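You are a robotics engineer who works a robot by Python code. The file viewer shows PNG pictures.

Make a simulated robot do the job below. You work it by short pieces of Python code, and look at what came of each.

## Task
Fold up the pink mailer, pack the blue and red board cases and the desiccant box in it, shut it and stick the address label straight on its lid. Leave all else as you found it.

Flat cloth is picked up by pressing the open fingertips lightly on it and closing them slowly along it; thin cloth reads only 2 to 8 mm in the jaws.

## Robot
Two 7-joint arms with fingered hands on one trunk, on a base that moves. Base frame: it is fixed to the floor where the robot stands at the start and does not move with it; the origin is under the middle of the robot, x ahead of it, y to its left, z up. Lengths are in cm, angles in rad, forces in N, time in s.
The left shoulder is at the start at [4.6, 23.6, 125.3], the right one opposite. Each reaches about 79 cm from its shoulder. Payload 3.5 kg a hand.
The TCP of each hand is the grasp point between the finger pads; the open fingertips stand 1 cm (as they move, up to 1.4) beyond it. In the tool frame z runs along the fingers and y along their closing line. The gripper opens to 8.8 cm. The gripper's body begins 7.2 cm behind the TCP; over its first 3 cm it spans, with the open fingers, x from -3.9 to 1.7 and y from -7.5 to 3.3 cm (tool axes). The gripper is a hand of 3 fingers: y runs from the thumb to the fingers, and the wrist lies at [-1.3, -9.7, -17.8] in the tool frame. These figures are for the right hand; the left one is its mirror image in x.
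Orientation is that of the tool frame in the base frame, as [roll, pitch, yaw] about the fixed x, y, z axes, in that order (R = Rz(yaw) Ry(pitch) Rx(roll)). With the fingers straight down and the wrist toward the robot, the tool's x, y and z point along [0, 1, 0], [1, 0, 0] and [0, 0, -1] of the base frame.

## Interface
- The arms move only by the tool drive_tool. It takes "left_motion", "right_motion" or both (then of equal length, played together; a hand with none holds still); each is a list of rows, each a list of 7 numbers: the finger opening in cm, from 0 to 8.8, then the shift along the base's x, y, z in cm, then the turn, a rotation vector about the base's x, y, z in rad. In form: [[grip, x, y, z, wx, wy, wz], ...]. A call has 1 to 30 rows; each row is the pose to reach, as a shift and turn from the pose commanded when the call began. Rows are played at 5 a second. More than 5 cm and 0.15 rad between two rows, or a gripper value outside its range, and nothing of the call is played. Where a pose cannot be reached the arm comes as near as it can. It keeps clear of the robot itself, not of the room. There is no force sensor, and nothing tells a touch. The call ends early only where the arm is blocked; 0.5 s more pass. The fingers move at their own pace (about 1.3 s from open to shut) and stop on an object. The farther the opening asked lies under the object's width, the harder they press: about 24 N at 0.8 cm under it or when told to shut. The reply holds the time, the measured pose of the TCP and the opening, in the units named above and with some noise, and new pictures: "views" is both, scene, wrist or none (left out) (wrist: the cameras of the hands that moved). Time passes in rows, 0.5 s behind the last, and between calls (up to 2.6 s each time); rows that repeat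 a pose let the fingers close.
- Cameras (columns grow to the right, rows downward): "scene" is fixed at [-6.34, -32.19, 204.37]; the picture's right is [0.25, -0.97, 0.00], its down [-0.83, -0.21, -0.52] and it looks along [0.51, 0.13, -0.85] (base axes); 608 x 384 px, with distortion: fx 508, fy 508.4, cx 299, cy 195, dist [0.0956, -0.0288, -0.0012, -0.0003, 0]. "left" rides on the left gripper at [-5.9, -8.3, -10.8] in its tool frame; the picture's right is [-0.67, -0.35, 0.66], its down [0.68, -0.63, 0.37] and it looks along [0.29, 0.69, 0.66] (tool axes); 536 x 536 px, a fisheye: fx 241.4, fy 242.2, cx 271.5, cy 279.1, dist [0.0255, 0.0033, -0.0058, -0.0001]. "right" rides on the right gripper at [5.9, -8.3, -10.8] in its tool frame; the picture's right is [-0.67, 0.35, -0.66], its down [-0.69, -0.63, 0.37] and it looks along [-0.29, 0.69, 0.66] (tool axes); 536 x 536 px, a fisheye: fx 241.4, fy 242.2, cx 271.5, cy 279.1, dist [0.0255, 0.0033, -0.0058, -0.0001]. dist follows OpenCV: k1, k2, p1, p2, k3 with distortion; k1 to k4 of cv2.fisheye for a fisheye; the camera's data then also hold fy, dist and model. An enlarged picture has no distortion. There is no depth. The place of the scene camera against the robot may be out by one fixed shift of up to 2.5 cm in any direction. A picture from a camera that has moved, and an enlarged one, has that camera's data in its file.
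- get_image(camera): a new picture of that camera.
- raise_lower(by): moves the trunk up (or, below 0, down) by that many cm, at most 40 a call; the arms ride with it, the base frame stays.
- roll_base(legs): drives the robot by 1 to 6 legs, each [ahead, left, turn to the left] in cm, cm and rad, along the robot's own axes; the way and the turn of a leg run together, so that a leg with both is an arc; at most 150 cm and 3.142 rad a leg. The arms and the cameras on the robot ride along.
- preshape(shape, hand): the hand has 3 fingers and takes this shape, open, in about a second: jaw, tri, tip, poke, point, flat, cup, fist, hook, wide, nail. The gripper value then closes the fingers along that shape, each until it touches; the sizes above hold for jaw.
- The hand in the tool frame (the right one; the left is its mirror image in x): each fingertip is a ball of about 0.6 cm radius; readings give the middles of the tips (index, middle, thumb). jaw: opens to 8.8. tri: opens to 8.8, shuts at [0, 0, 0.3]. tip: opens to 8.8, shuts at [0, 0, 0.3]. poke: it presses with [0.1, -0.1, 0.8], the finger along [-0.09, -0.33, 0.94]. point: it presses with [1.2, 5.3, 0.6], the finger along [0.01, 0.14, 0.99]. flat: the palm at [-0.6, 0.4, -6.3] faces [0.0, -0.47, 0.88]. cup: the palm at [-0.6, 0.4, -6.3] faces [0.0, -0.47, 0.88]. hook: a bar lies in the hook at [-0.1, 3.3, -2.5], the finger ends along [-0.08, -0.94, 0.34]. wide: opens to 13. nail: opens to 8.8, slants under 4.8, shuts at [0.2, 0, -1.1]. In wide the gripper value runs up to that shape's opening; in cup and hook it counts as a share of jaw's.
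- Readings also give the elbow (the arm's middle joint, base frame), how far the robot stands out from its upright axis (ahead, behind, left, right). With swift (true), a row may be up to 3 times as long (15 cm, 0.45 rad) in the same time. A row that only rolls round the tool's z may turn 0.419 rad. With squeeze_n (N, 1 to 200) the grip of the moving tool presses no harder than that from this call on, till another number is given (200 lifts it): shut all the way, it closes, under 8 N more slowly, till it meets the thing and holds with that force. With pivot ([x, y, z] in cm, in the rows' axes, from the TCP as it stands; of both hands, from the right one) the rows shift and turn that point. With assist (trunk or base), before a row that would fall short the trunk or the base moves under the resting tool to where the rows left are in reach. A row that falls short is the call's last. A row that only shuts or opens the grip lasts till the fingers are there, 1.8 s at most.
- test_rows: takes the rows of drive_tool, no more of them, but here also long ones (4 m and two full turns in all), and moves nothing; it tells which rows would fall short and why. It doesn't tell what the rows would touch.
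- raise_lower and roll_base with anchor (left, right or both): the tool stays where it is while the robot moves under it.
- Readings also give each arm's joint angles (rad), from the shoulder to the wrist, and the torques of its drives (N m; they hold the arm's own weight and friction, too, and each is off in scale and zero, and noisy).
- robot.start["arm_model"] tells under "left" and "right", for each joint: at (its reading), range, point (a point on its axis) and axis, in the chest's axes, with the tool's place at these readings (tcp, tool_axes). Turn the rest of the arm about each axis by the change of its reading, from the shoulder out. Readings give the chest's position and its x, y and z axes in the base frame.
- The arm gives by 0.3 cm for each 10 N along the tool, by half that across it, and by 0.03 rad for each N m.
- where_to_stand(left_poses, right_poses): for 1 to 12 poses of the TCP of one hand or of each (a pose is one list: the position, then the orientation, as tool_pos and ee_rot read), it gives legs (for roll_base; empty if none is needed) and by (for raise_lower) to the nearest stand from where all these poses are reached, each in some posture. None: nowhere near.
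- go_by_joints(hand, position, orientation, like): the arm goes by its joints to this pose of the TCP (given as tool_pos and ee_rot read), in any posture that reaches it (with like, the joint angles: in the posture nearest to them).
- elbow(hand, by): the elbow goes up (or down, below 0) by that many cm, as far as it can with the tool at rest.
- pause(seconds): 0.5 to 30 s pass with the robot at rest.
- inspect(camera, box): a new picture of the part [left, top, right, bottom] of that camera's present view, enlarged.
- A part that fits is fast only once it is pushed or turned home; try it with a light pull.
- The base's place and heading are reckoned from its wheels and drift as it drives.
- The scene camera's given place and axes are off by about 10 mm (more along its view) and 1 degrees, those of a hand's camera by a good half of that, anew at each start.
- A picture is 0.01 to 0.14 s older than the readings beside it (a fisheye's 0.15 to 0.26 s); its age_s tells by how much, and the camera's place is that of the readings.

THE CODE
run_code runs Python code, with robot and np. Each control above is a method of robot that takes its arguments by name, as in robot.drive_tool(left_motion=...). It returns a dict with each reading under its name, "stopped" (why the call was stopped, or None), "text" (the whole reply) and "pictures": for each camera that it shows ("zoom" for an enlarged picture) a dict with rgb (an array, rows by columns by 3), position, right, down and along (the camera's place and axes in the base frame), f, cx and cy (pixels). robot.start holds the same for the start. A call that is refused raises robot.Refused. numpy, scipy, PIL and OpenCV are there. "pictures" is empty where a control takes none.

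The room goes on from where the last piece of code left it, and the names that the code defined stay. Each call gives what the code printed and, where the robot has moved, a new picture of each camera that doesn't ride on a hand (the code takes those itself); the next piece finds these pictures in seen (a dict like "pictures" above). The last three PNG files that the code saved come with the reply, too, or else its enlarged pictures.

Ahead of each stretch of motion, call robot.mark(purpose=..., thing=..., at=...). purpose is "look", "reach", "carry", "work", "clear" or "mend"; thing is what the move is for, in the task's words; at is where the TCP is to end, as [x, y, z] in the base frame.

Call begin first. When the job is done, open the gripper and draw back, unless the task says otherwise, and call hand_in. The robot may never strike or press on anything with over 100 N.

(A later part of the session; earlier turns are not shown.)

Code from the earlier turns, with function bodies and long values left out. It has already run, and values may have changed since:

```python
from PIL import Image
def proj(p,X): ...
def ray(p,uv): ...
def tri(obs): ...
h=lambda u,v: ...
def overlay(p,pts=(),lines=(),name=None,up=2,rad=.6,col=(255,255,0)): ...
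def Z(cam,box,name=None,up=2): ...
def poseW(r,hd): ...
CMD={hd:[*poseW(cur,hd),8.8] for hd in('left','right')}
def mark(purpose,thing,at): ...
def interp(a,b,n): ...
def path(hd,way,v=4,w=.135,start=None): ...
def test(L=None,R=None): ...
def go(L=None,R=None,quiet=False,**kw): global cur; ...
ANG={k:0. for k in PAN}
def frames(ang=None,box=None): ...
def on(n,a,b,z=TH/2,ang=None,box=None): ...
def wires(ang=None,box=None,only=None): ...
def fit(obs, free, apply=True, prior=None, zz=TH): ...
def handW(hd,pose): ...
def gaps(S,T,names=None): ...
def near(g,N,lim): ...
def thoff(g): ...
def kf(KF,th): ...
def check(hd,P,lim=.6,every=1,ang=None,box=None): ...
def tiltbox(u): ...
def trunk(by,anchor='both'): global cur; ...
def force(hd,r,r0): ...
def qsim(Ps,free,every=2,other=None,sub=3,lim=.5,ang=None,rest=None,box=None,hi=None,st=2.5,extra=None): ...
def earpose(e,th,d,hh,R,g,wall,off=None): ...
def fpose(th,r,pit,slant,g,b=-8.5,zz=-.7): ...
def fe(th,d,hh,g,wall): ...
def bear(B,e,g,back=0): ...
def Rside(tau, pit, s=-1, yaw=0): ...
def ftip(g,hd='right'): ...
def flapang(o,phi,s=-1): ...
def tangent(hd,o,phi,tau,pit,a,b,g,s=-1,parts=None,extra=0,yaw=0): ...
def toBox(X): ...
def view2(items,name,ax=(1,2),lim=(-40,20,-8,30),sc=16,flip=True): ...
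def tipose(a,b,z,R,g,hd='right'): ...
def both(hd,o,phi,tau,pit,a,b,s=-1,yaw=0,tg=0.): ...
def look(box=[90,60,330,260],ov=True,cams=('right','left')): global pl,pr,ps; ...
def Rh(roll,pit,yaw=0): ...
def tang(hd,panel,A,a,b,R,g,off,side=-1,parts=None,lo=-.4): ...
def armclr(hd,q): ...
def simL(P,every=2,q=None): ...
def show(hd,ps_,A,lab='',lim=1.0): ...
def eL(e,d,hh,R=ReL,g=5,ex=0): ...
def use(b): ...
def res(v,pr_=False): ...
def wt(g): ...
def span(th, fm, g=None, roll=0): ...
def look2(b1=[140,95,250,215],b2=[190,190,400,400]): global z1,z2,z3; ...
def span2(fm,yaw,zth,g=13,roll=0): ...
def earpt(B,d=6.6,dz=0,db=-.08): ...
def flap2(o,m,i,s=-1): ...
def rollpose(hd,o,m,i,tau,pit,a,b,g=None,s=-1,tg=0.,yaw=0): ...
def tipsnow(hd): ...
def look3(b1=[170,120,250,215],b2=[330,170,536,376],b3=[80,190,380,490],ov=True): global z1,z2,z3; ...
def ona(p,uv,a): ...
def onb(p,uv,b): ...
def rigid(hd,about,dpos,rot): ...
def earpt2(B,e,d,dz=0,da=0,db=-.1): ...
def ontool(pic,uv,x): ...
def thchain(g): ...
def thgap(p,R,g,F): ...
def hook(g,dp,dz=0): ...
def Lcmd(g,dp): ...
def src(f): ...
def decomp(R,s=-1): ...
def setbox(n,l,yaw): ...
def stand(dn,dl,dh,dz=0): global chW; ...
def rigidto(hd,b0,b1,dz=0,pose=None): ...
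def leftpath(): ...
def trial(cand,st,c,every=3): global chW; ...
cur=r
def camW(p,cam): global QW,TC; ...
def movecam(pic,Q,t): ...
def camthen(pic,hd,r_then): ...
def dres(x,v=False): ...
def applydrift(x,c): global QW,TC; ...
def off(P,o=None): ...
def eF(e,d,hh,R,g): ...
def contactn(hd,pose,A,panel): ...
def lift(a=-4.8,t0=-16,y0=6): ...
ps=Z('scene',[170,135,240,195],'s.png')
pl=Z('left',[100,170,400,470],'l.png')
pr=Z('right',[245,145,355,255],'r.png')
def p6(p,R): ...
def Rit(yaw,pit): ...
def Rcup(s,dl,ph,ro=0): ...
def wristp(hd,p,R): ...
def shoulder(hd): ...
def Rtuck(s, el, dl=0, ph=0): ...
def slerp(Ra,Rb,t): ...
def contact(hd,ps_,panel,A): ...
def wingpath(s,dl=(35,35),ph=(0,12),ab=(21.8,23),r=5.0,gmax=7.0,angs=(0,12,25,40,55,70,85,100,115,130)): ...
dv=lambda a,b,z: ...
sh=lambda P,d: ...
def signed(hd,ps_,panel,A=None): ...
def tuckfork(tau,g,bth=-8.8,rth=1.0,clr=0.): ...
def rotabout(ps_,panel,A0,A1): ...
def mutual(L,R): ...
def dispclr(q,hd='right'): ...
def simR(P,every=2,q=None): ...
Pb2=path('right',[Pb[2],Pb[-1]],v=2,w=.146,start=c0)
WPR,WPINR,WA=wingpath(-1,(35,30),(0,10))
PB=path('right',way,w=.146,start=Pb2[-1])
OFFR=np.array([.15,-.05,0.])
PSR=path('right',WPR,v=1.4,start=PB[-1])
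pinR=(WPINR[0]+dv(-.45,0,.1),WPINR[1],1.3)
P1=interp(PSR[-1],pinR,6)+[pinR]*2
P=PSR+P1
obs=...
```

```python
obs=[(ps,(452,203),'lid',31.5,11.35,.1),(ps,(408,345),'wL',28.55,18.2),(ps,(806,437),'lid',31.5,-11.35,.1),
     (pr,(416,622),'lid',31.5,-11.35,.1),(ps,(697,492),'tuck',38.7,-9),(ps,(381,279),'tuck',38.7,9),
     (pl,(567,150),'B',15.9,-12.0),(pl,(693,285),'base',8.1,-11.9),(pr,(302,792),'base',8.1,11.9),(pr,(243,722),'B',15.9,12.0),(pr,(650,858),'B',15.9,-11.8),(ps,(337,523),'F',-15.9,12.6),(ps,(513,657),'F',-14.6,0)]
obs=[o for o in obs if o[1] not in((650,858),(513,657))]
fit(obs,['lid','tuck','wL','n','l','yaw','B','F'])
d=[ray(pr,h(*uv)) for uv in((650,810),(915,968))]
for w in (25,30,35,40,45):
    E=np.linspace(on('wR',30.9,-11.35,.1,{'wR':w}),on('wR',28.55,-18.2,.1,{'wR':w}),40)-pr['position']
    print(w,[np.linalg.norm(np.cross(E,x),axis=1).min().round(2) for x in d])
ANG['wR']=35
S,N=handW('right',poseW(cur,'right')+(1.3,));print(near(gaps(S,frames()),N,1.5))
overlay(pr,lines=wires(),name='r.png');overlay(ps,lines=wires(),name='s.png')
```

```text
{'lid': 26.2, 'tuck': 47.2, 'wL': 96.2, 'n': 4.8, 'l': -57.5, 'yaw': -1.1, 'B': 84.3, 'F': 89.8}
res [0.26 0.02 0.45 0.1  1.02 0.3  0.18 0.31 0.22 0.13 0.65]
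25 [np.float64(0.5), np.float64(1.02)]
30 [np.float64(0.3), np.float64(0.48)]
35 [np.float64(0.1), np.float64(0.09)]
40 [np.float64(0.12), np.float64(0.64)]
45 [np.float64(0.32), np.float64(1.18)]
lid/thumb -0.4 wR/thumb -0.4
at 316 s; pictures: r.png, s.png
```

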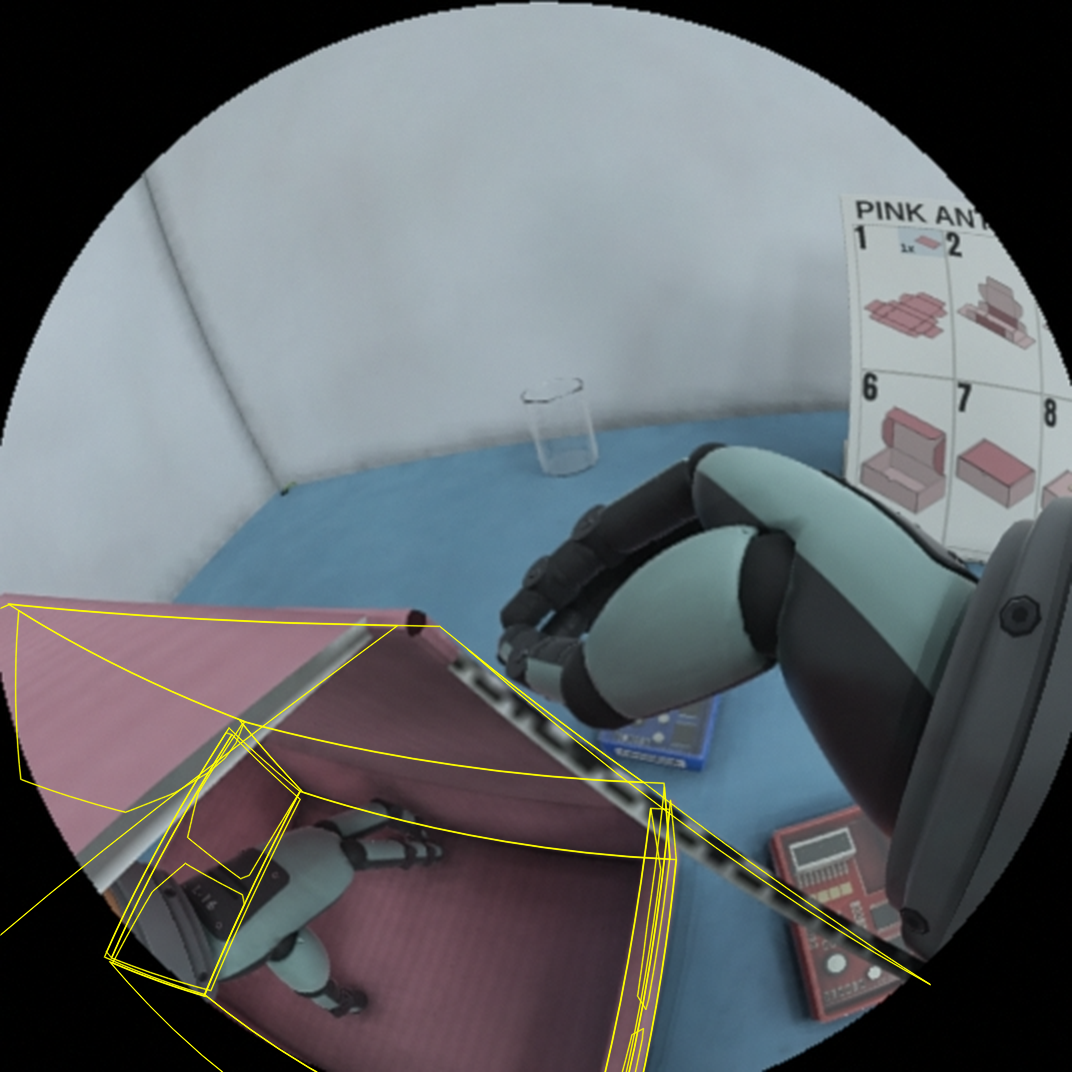

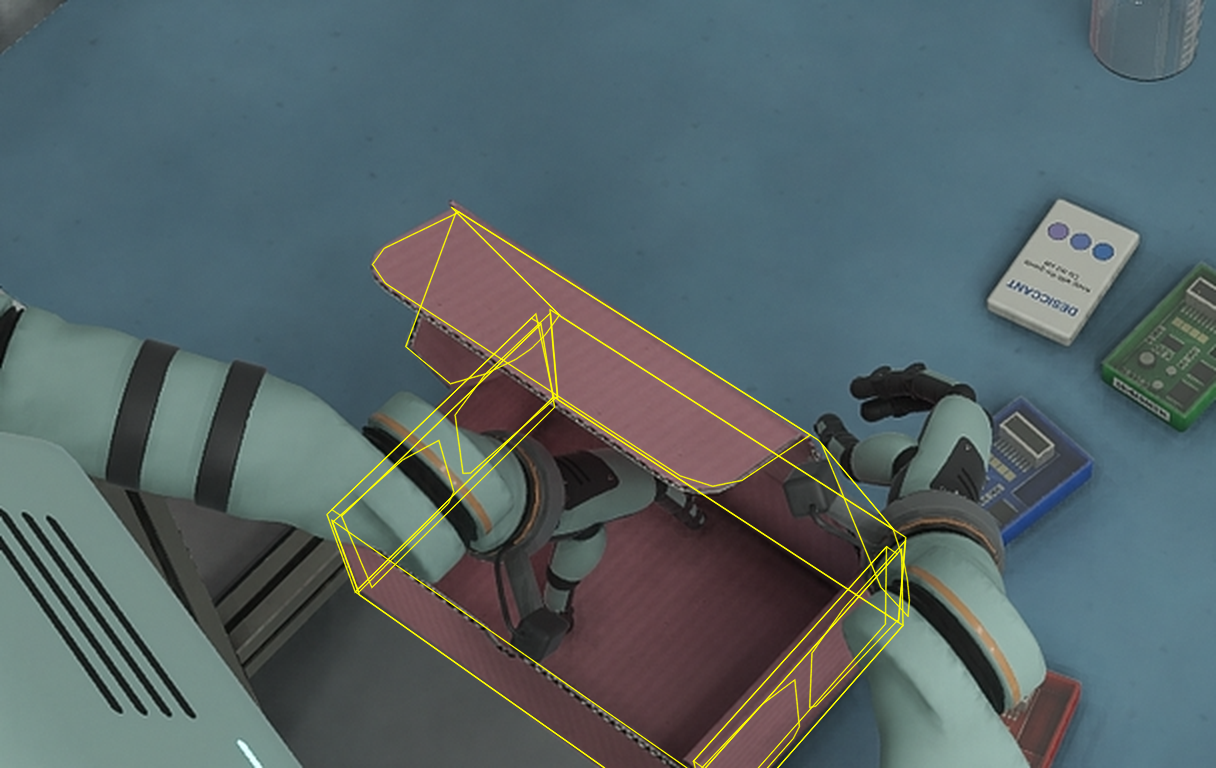

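```python
def wpose(lam,w,g,dl=35,ph=0,ab=22.6,r=5.4):
    R=Rcup(-1,dl,ph);return tang('right','wR',{'wR':w,'lid':lam},ab,-(11.35+r),R,g,thoff(g),-1,['thumb'])
for lam,w in((15,35),(20,35),(24,35),(24,50),(22,65)):
    x=wpose(lam,w,1.3,35,3);print(lam,w,toBox(x[0]).round(1),contact('right',x,'wR',{'wR':w,'lid':lam}))
c0=(CMD['right'][0]+OFFR,CMD['right'][1],1.3);print(toBox(c0[0]))
x=wpose(17,35,1.3,35,3)
P=path('right',[(c0[0]+dv(.6,-2.5,-.2),c0[1],1.3,1.4),(x[0],x[1],1.3,1.6)],start=c0)
check('right',P,.5,1,{'lid':20})
mark('mend','pink mailer (right wing of the lid)',x[0])
go(R=off(P,OFFR));ANG['lid']=18
look(box=[130,85,330,235])
```

```text
15 35 [  7.1 -16.7  14.2] (np.str_('thumb'), array([ 23.9, -18.7,  -0.8]))
20 35 [  6.5 -16.6  13.9] (np.str_('thumb'), array([ 24. , -18.6,  -0.8]))
24 35 [  6.1 -16.6  13.6] (np.str_('thumb'), array([ 24.1, -18.6,  -0.8]))
24 50 [  4.8 -15.7  13.2] (np.str_('thumb'), array([ 22.6, -16.8,  -0.6]))
22 65 [  4.1 -14.7  13.1] (np.str_('thumb'), array([ 22.6, -16.8,  -0.6]))
[ 9.49 -8.62 15.44]
   right 0 lid/thumb -0.9 wR/thumb -0.9 
   right 1 lid/thumb -0.2 wR/thumb -0.3 
   right 2 lid/thumb 0.2 wR/thumb -0.2 
   right 3 wR/thumb -0.1 
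   right 4 wR/thumb 0.1 
   right 5 wR/thumb 0.2 
   right 6 wR/thumb 0.3 
  msg ["right joints allow a turn about the tool's z of: [1.047, -0.698]"]
t 318.3
  left W [  6.46 -56.3    1.21] err [ 0.65 -0.18  0.84] [ 0.1 -1.4  0. ] open 7.62 elb [-19. -32.  29.] 
     q [1.176, 0.726, -1.456, 1.752, 0.817, -1.108, 1.543] tq [5.57, 2.47, -1.19, 0.55, 1.56, -0.13, -0.04]
  right W [ 11.34 -74.39  14.18] err [ 0.09 -0.13  0.11] [0.2 0.2 0.2] open 1.29 elb [ -19. -106.   11.] 
     q [0.278, 0.461, -0.206, 2.1, 0.843, -1.178, 1.543] tq [6.37, 5.14, 2.73, 3.47, 0.11, 0.47, -0.18]
at 320 s; pictures: scene, r.png, s.png, l.png
```

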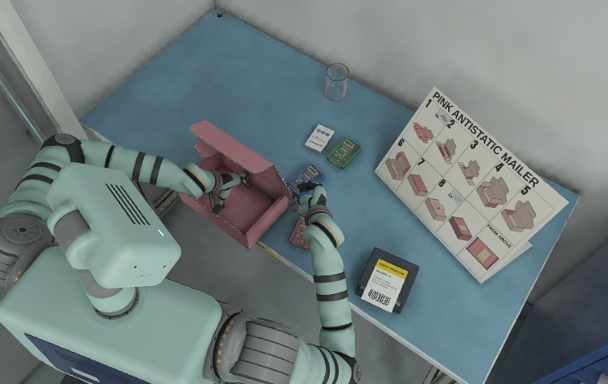

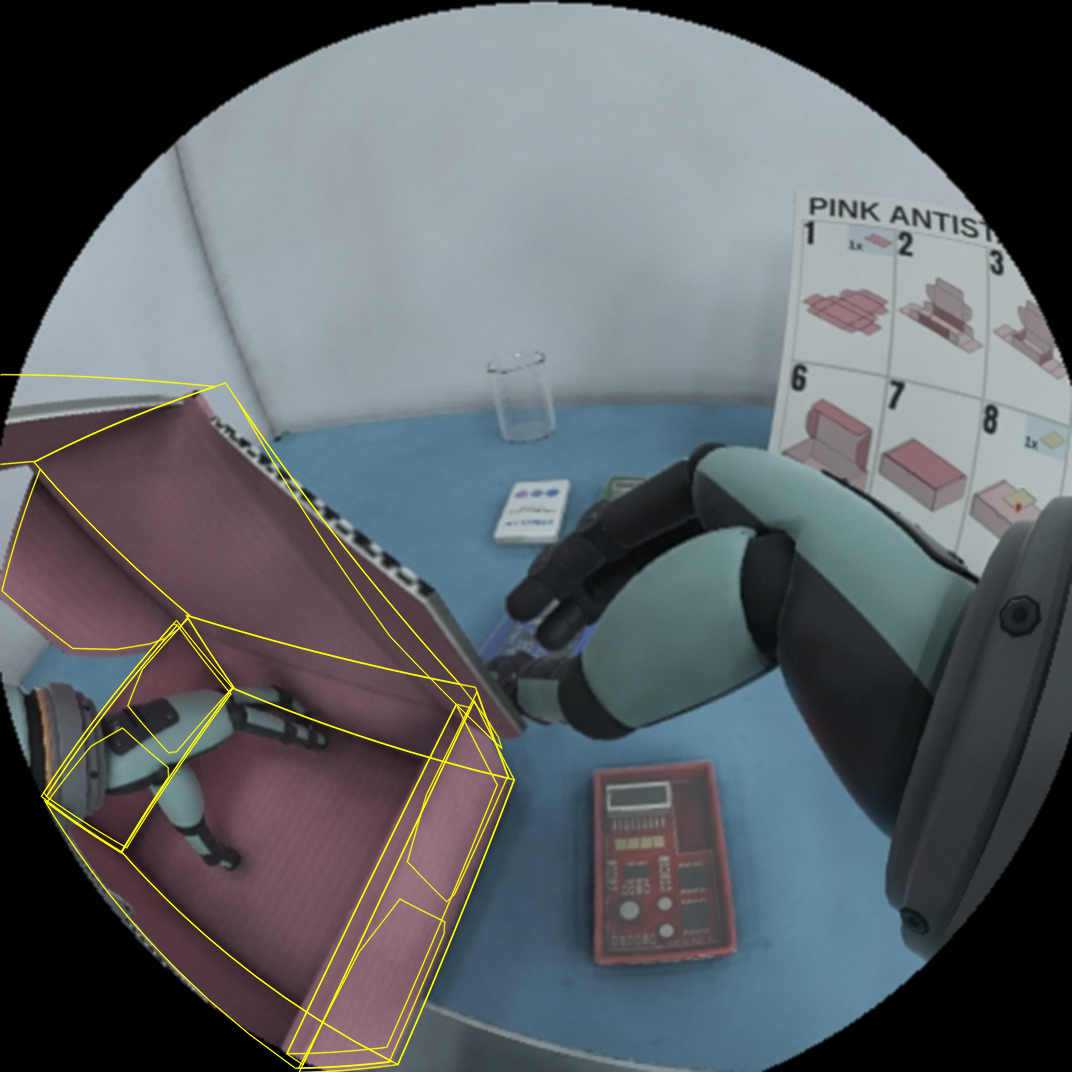

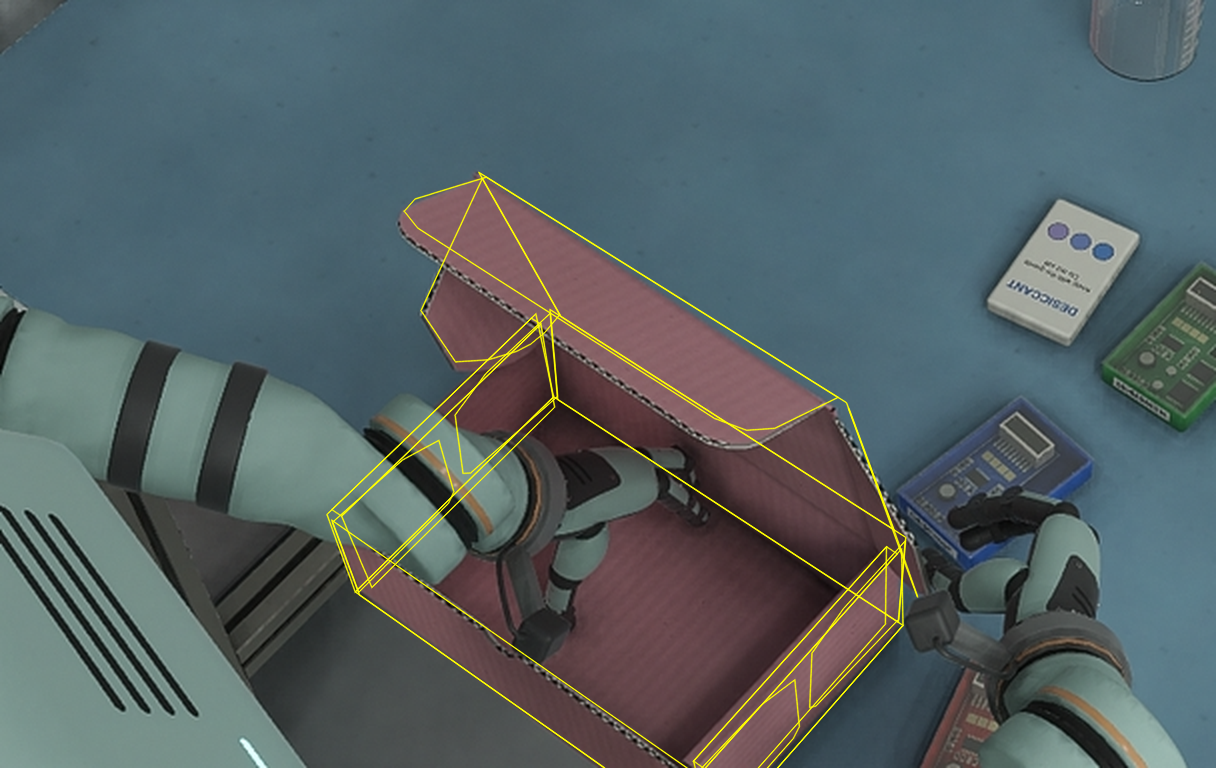

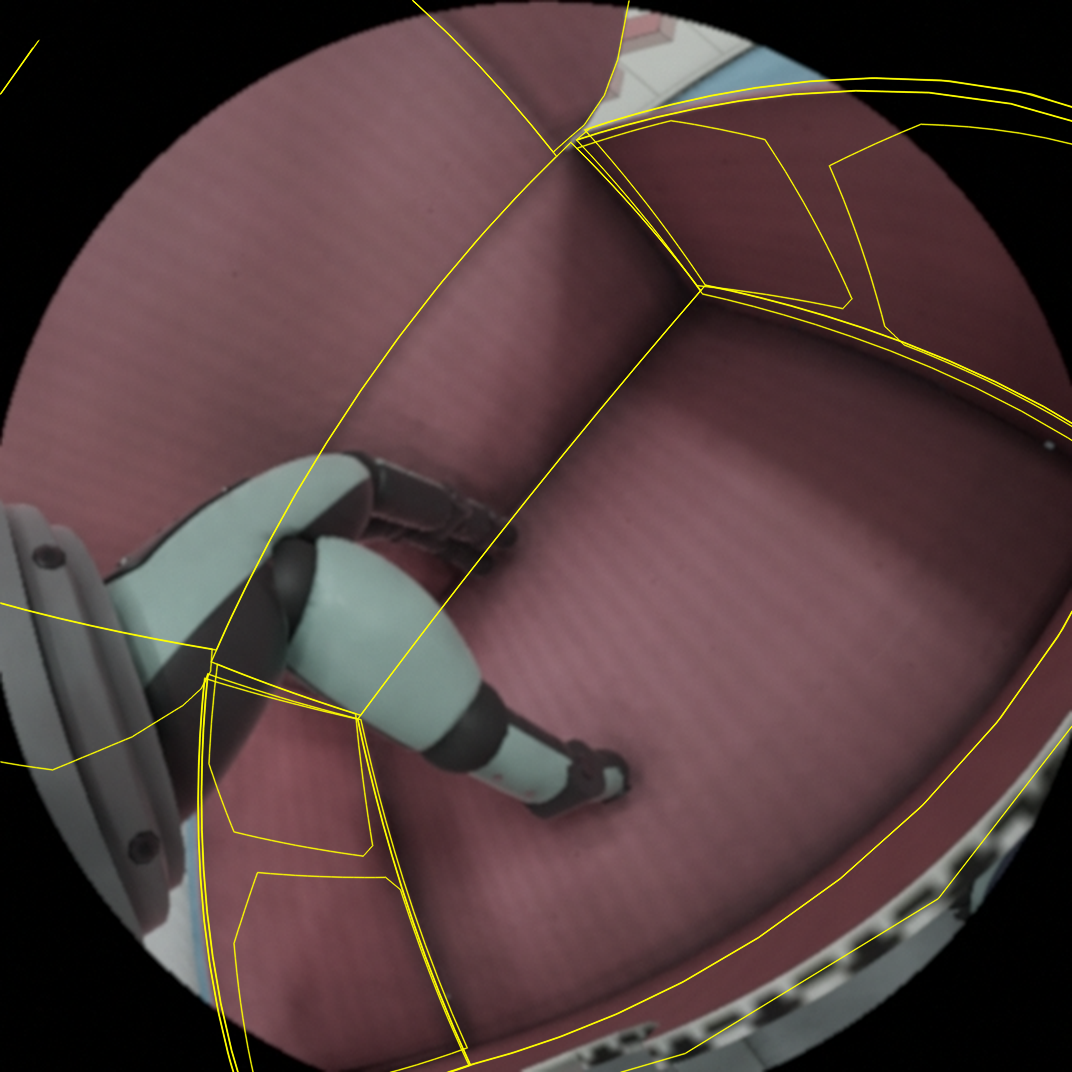

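```python
obs=[(ps,(479,174),'lid',31.5,11.35,.1),(ps,(422,316),'wL',28.55,18.2),(ps,(833,405),'lid',31.5,-11.35,.1),
     (pr,(198,395),'lid',31.5,-11.35,.1),(ps,(733,447),'tuck',38.7,-9),(ps,(405,237),'tuck',38.7,9),(pr,(428,596),'wR',28.55,-18.2,.1),(pr,(521,727),'wR',22.75,-18.2,.1),(ps,(905,520),'wR',28.55,-18.2,.1),
     (pl,(567,150),'B',15.9,-12.0),(pl,(693,287),'base',8.1,-11.9),(pr,(233,689),'base',8.1,11.9),(pr,(188,615),'B',15.9,12.0),(ps,(337,523),'F',-15.9,12.6)]
fit(obs,['lid','tuck','wL','wR','n','l','yaw','B'])
S,N=handW('right',poseW(cur,'right')+(1.3,));print(near(gaps(S,frames()),N,1.5))
print(toBox(tipsnow('right')),contact('right',poseW(cur,'right')+(1.3,),'wR',{}))
for nm,o in(('lidTR',[(pr,h(198,395)),(ps,h(833,405))]),('wtop',[(pr,h(428,596)),(ps,h(905,520))])):
    X,e=tri(o);print(nm,toBox(X),np.round(e,2))
print(toBox(on('lid',31.5,-11.35)),toBox(on('wR',28.55,-18.2)))
```

```text
{'lid': 18.9, 'tuck': 49.2, 'wL': 97.4, 'wR': 26.8, 'n': 4.8, 'l': -57.5, 'yaw': -1.0, 'B': 84.4}
res [0.23 0.09 0.3  0.4  1.35 0.3  0.1  0.15 1.24 0.12 0.36 0.19 0.2  0.67]
wR/thumb -0.6
[[  8.06 -16.33  14.3 ]
 [  8.05 -17.09  13.1 ]
 [  5.5  -16.42  13.9 ]] (np.str_('thumb'), array([ 23.7, -18.2,  -0.1]))
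lidTR [  5.05 -11.18  23.07] [0.04 0.04]
wtop [  5.04 -15.54  17.33] [0.14 0.14]
[  5.38 -11.35  22.98] [  3.11 -17.49  19.42]
at 323 s; pictures: scene
```

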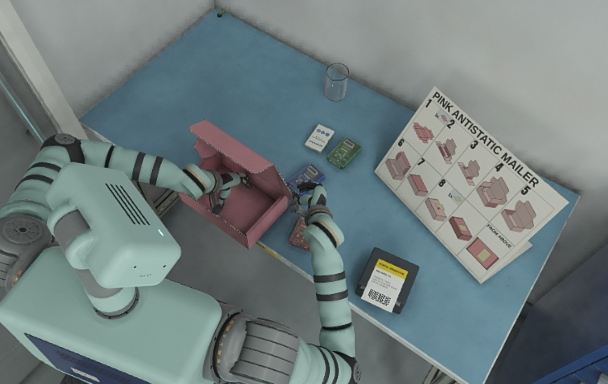

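```python
pz=Z('right',[170,250,330,410]);ps2=Z('scene',[255,155,325,225])
S,N=handW('right',poseW(cur,'right')+(1.3,))
tp=S[N=='thumb'][:,:3]
overlay(pz,pts=tp[[2,5,8]],lines=wires(),name='a.png');overlay(ps2,pts=tp[[2,5,8]],lines=wires(),name='b.png');Image.fromarray(ps2['rgb']).resize((1216,768),Image.LANCZOS).save('c.png')
```

```text
Traceback (most recent call last):
  File "code224", line 5, in <module>
    overlay(pz,pts=tp[[2,5,8]],lines=wires(),name='a.png');overlay(ps2,pts=tp[[2,5,8]],lines=wires(),name='b.png');Image.fromarray(ps2['rgb']).resize((1216,768),Image.LANCZOS).save('c.png')
                   ~~^^^^^^^^^
IndexError: index 8 is out of bounds for axis 0 with size 8
at 325 s; pictures: 684_zoom.png, 685_zoom.png
```

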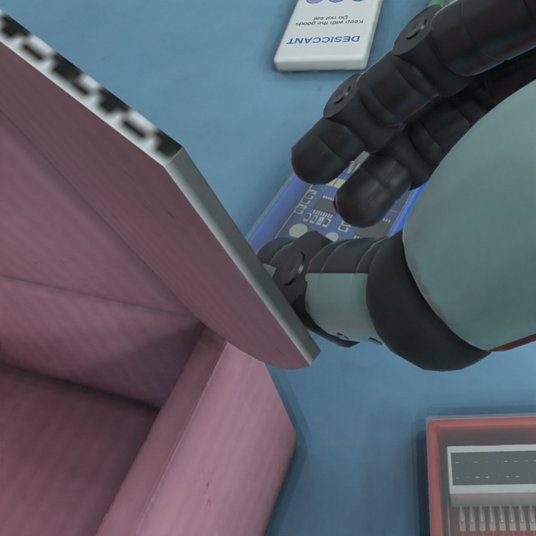

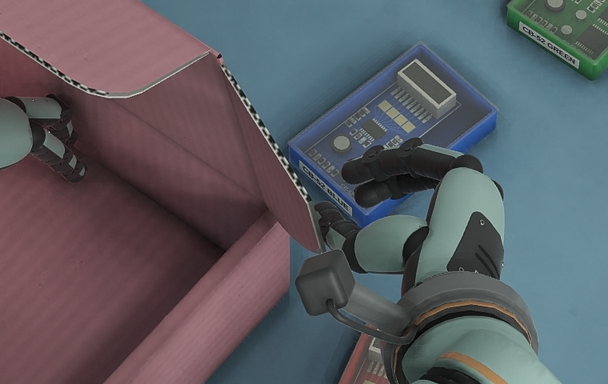

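```python
for nm,o in(('wtop',[(pz,(175,155)),(ps2,(309,196))]),('wlow',[(pz,(314,358)),(ps2,(324,250))])):
    X,e=tri(o);print(nm,toBox(X),np.round(e,2))
for w in (25,30,35,40): print(w,toBox(on('wR',28.55,-18.2,.1,{'wR':w})),toBox(on('wR',22.75,-18.2,.1,{'wR':w})))
print(np.c_[toBox(S[N=='thumb'][:,:3]),S[N=='thumb'][:,3]])
overlay(pz,pts=tp[[2,5,-1]],lines=wires(),name='a.png');overlay(ps2,pts=tp[[2,5,-1]],lines=wires(),name='b.png')
```

```text
wtop [  3.41 -17.27  19.09] [0.05 0.05]
wlow [  5.88 -16.22  10.12] [0.07 0.07]
25 [  3.28 -17.57  19.46] [  4.6  -17.57  13.81]
30 [  2.77 -17.3   19.34] [  4.1  -17.3   13.69]
35 [  2.29 -16.99  19.23] [  3.62 -16.99  13.58]
40 [  1.84 -16.63  19.12] [  3.17 -16.63  13.47]
[[  3.79 -20.08  16.69   1.15]
 [  3.84 -19.56  16.3    1.06]
 [  3.83 -19.04  15.9    0.97]
 [  3.83 -18.52  15.51   0.89]
 [  3.94 -18.01  15.12   0.8 ]
 [  4.39 -17.53  14.77   0.74]
 [  4.89 -17.05  14.42   0.68]
 [  5.37 -16.58  14.07   0.62]]
at 325 s; pictures: a.png, b.png
```

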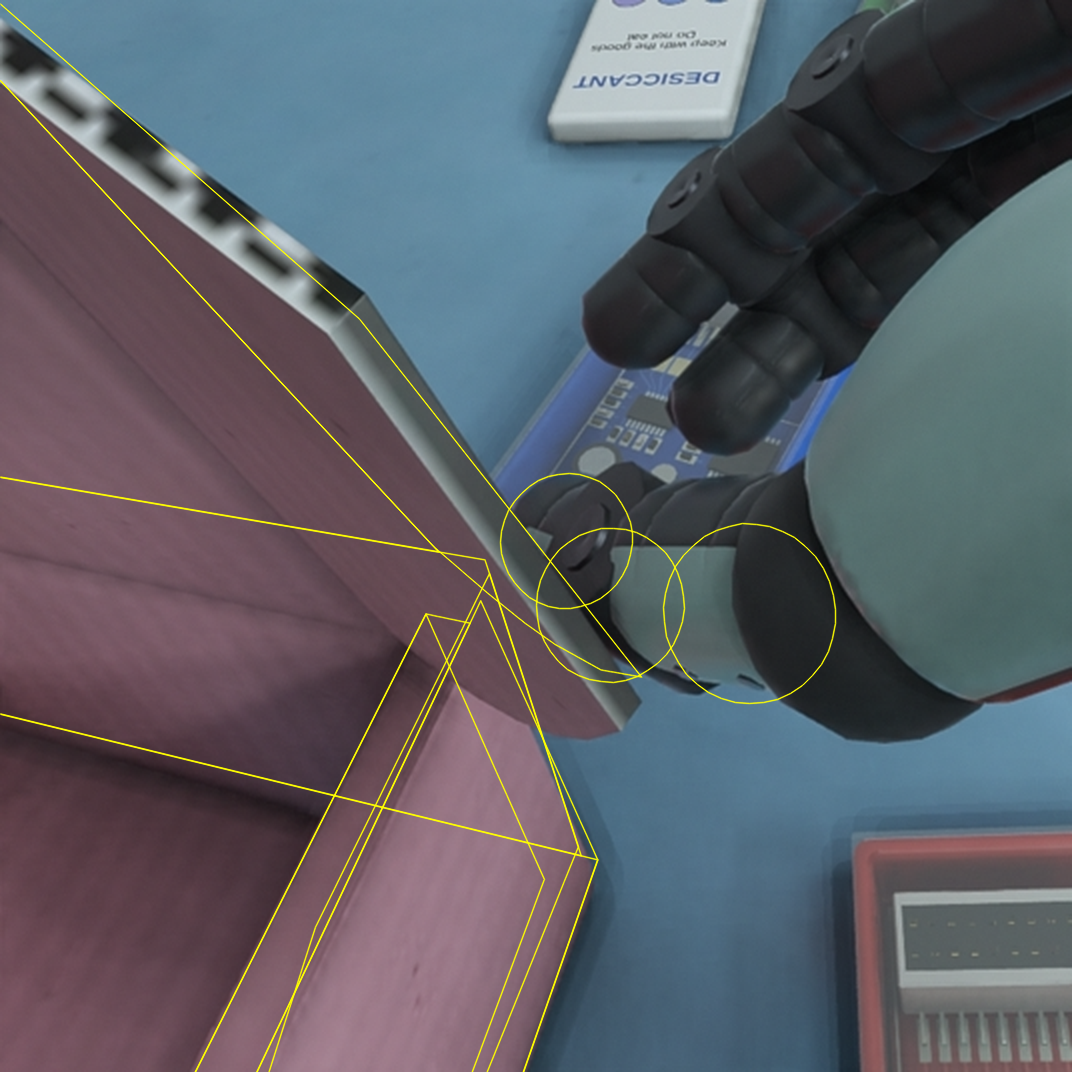

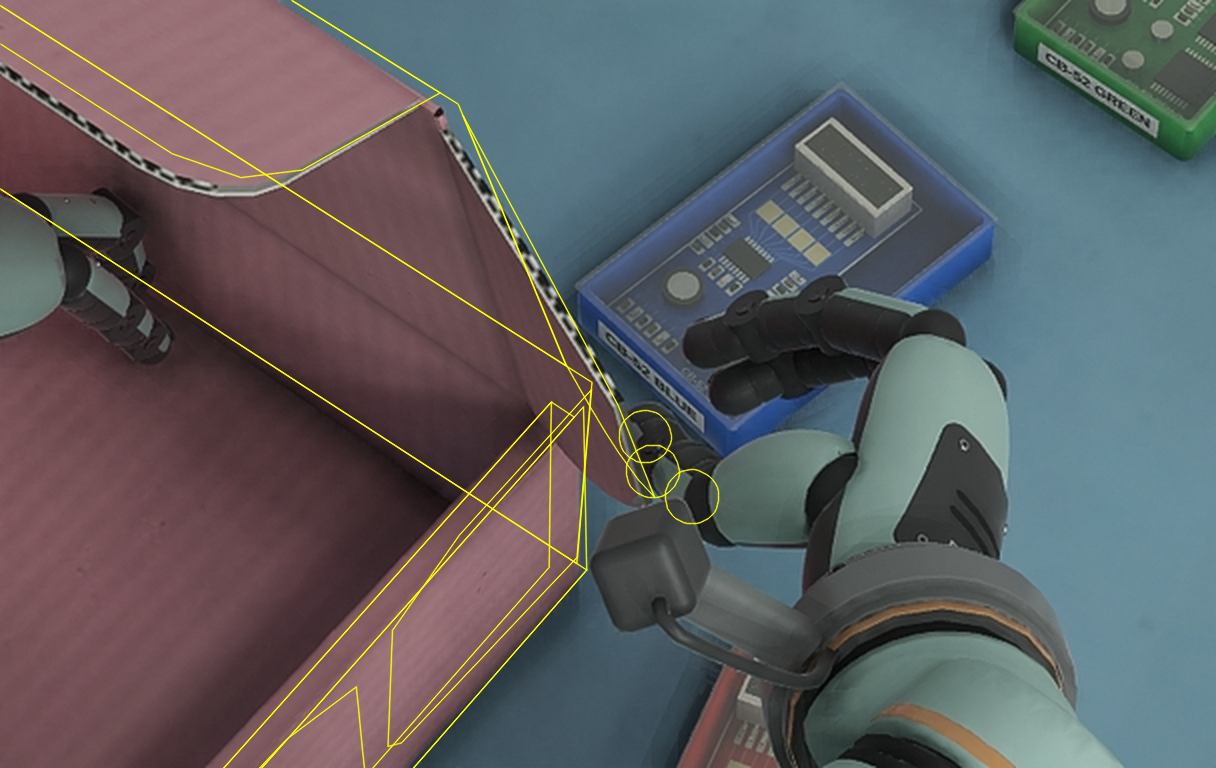

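```python
def linefit(obs,lines,free):
    # lines: (pic,(u,v)2x,panel,(a0,b0),(a1,b1),z)
    o=list(obs)
    for it in range(3):
        ex=[]
        for p,uv,pn,A0,A1,z in lines:
            t=np.linspace(-.05,1.05,200)[:,None];Q=np.array(A0)*(1-t)+np.array(A1)*t;R_,t_=frames()[pn]
            X=np.c_[Q,np.full(len(Q),z)]@R_.T+t_;k=np.linalg.norm(np.cross(X-p['position'],ray(p,h(*uv))),axis=1).argmin()
            ex.append((p,uv,pn,Q[k,0],Q[k,1],z))
        import io,contextlib
        with contextlib.redirect_stdout(io.StringIO() if it<2 else sys.stdout): fit(o+ex,free)
import sys
obs=[(ps,(479,174),'lid',31.5,11.35,.1),(ps,(422,316),'wL',28.55,18.2),(ps2,(438,112),'lid',31.5,-11.35,.1),
     (pr,(198,395),'lid',31.5,-11.35,.1),(ps,(733,447),'tuck',38.7,-9),(ps,(405,237),'tuck',38.7,9),(pz,(350,310),'wR',28.55,-18.2,.1),(pz,(628,716),'wR',22.75,-18.2,.1),(ps2,(618,392),'wR',28.55,-18.2,.1),
     (pl,(693,287),'base',8.1,-11.9),(pr,(233,689),'base',8.1,11.9),(ps,(337,523),'F',-15.9,12.6)]
lines=[(pz,(30,558),'B',(15.9,-12),(15.9,12),.2),(pz,(360,630),'B',(15.9,-12),(15.9,12),.2),(ps2,(300,268),'B',(15.9,-12),(15.9,12),.2),(ps2,(480,380),'B',(15.9,-12),(15.9,12),.2),
       (pz,(150,775),'base',(8.1,-12),(8.1,12),.2),(ps2,(350,440),'base',(8.1,-12),(8.1,12),.2)]
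linefit(obs,lines,['lid','tuck','wL','wR','n','l','yaw','B','F'])
overlay(pz,lines=wires(),name='a.png');overlay(ps2,lines=wires(),name='b.png');overlay(ps,lines=wires(),name='c.png')
```

```text
{'lid': 6.5, 'tuck': 52.3, 'wL': 100.6, 'wR': 23.5, 'n': 4.5, 'l': -57.6, 'yaw': -1.2, 'B': 92.6, 'F': 91.7}
res [0.3  0.04 0.27 0.25 1.4  0.21 0.15 0.05 0.26 0.43 0.31 0.57 0.13 0.06 0.15 0.06 0.12 0.22]
at 325 s; pictures: a.png, b.png, c.png
```

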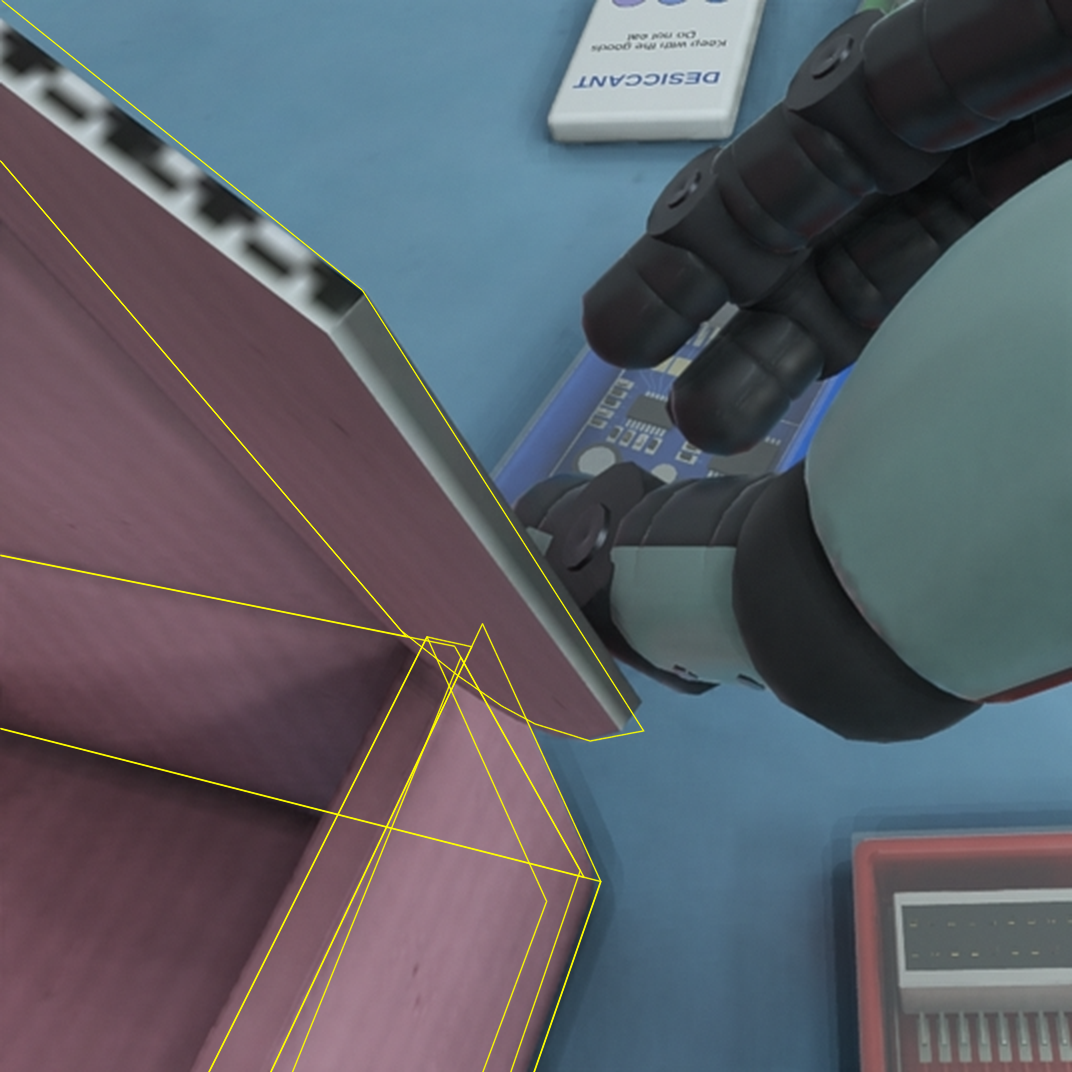

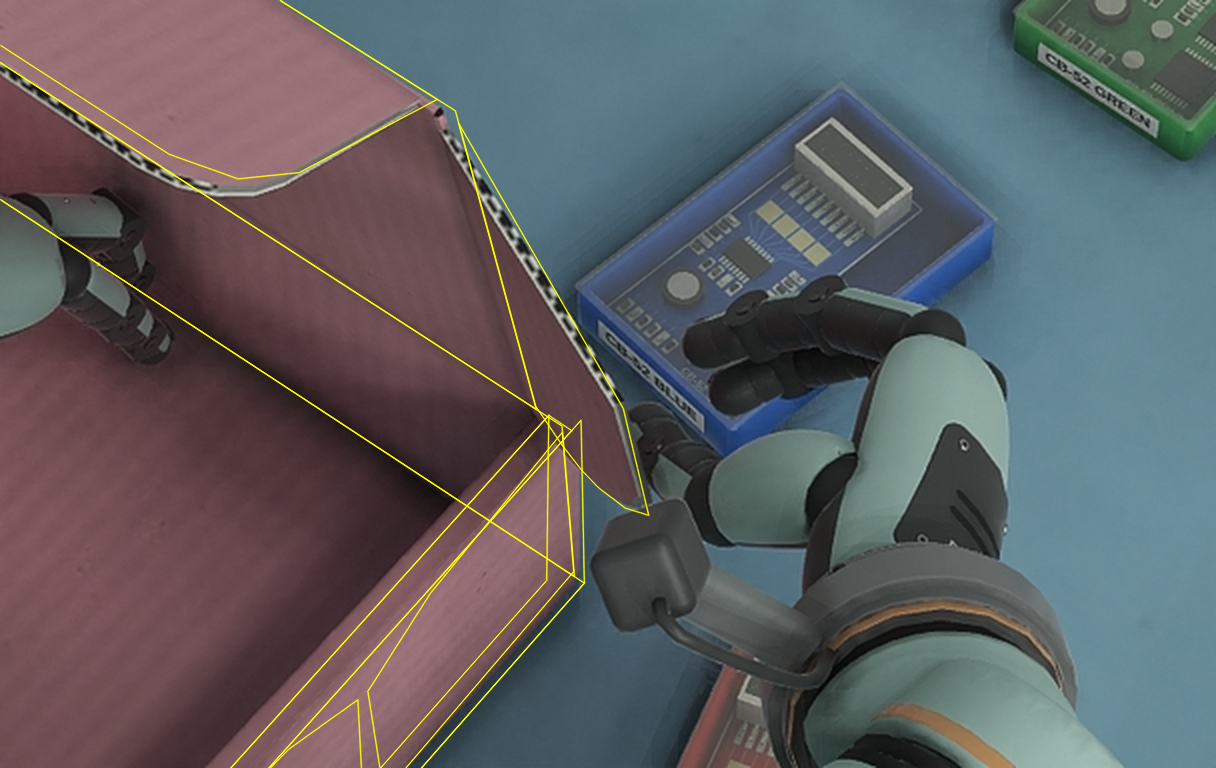

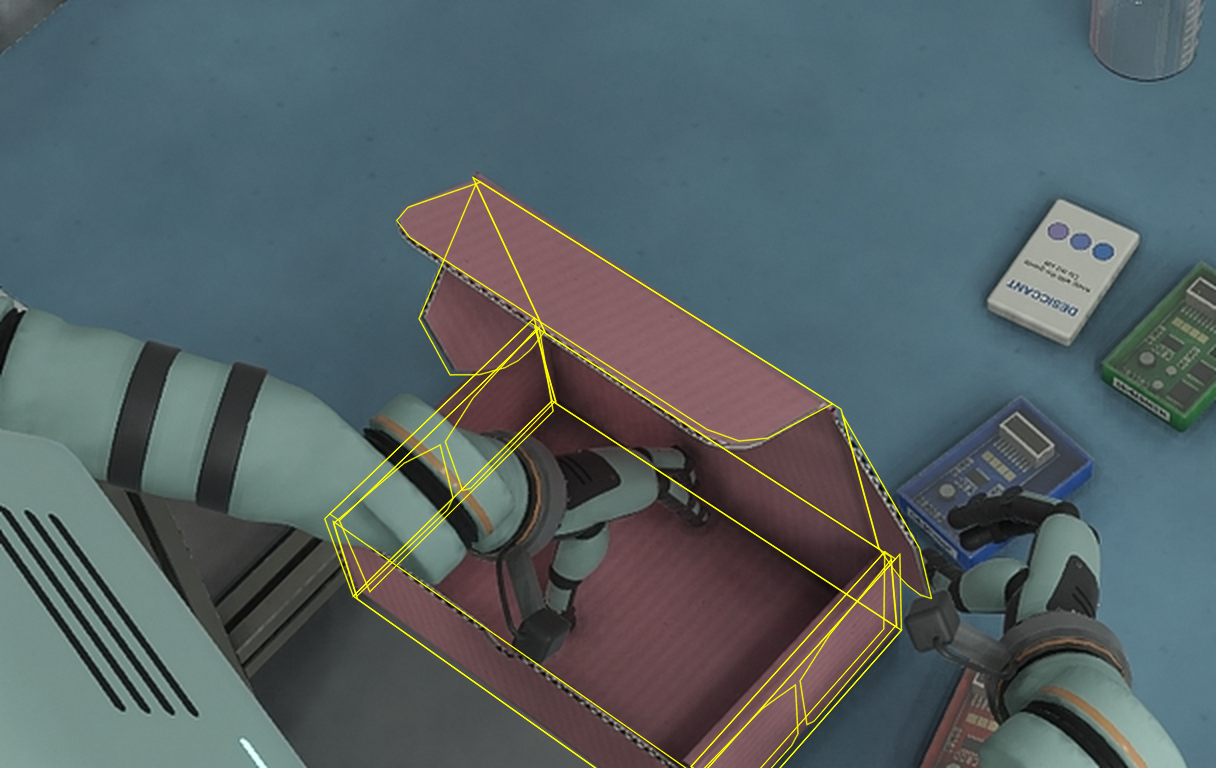

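```python
ANG.update(B=92.3,lid=7.5,wR=25)
W2=[wpose(lam,w,g,35,ph,22.6,r) for lam,w,g,ph,r in((9,35,1.3,3,5.4),(10,46,1.3,3,5.4),(10,58,1.3,3,5.4),(9,70,2,4,5.3),(8,82,3.4,5,5.2))]
c0=(CMD['right'][0]+OFFR,CMD['right'][1],1.3);print(toBox(c0[0]))
for x in W2: print(toBox(x[0]).round(1),toBox(x[0]+x[1]@thoff(x[2])).round(1))
P=path('right',W2,v=1.0,start=c0);print(len(P));simR(P,4)
mark('work','pink mailer (right wing of the lid)',P[-1][0])
go(R=off(P,OFFR));ANG.update(lid=8,wR=82)
look(box=[130,85,330,235])
```

```text
[  7.2  -16.55  14.07]
[  5.8 -16.7  14.1] [  4.5 -16.4  14. ]
[  4.6 -16.   13.8] [  3.3 -15.7  13.7]
[  3.8 -15.2  13.6] [  2.5 -14.9  13.5]
[  3.7 -14.3  13.6] [  2.1 -14.   13.5]
[  4.2 -13.3  13.7] [  1.8 -12.9  13.5]
9
  3 [ 0.22  0.43 -0.23  2.17  0.78 -1.2   1.57] err 0.0 elb [ -21. -106.   10.] wr [ -2. -88.  23.] disp 13.1 table 20.1
  7 [ 0.23  0.35 -0.28  2.17  0.67 -1.24  1.62] err 0.0 elb [ -21. -104.    9.] wr [ -3. -86.  23.] disp 14.1 table 20.1
  8 [ 0.24  0.33 -0.28  2.16  0.65 -1.25  1.62] err 0.0 elb [ -21. -103.    9.] wr [ -3. -85.  23.] disp 14.2 table 20.0
  msg ["right joints allow a turn about the tool's z of: [0.873, -5.585]"]
t 327.9
  left W [  6.35 -56.32   1.21] err [ 0.54 -0.2   0.84] [ 0.1 -1.4  0. ] open 7.79 elb [-19. -32.  29.] 
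     q [1.176, 0.726, -1.457, 1.754, 0.819, -1.108, 1.545] tq [5.52, 2.97, -0.64, 0.76, 1.24, -0.05, 0.03]
  right W [  8.58 -71.03  13.72] err [ 0.29 -0.07  0.06] [0.1 0.1 0. ] open 3.83 elb [ -20. -103.    9.] 
     q [0.241, 0.326, -0.284, 2.166, 0.654, -1.251, 1.627] tq [5.61, 0.69, 0.92, 4.12, 0.29, 0.63, -0.07]
at 330 s; pictures: scene, r.png, s.png, l.png
```

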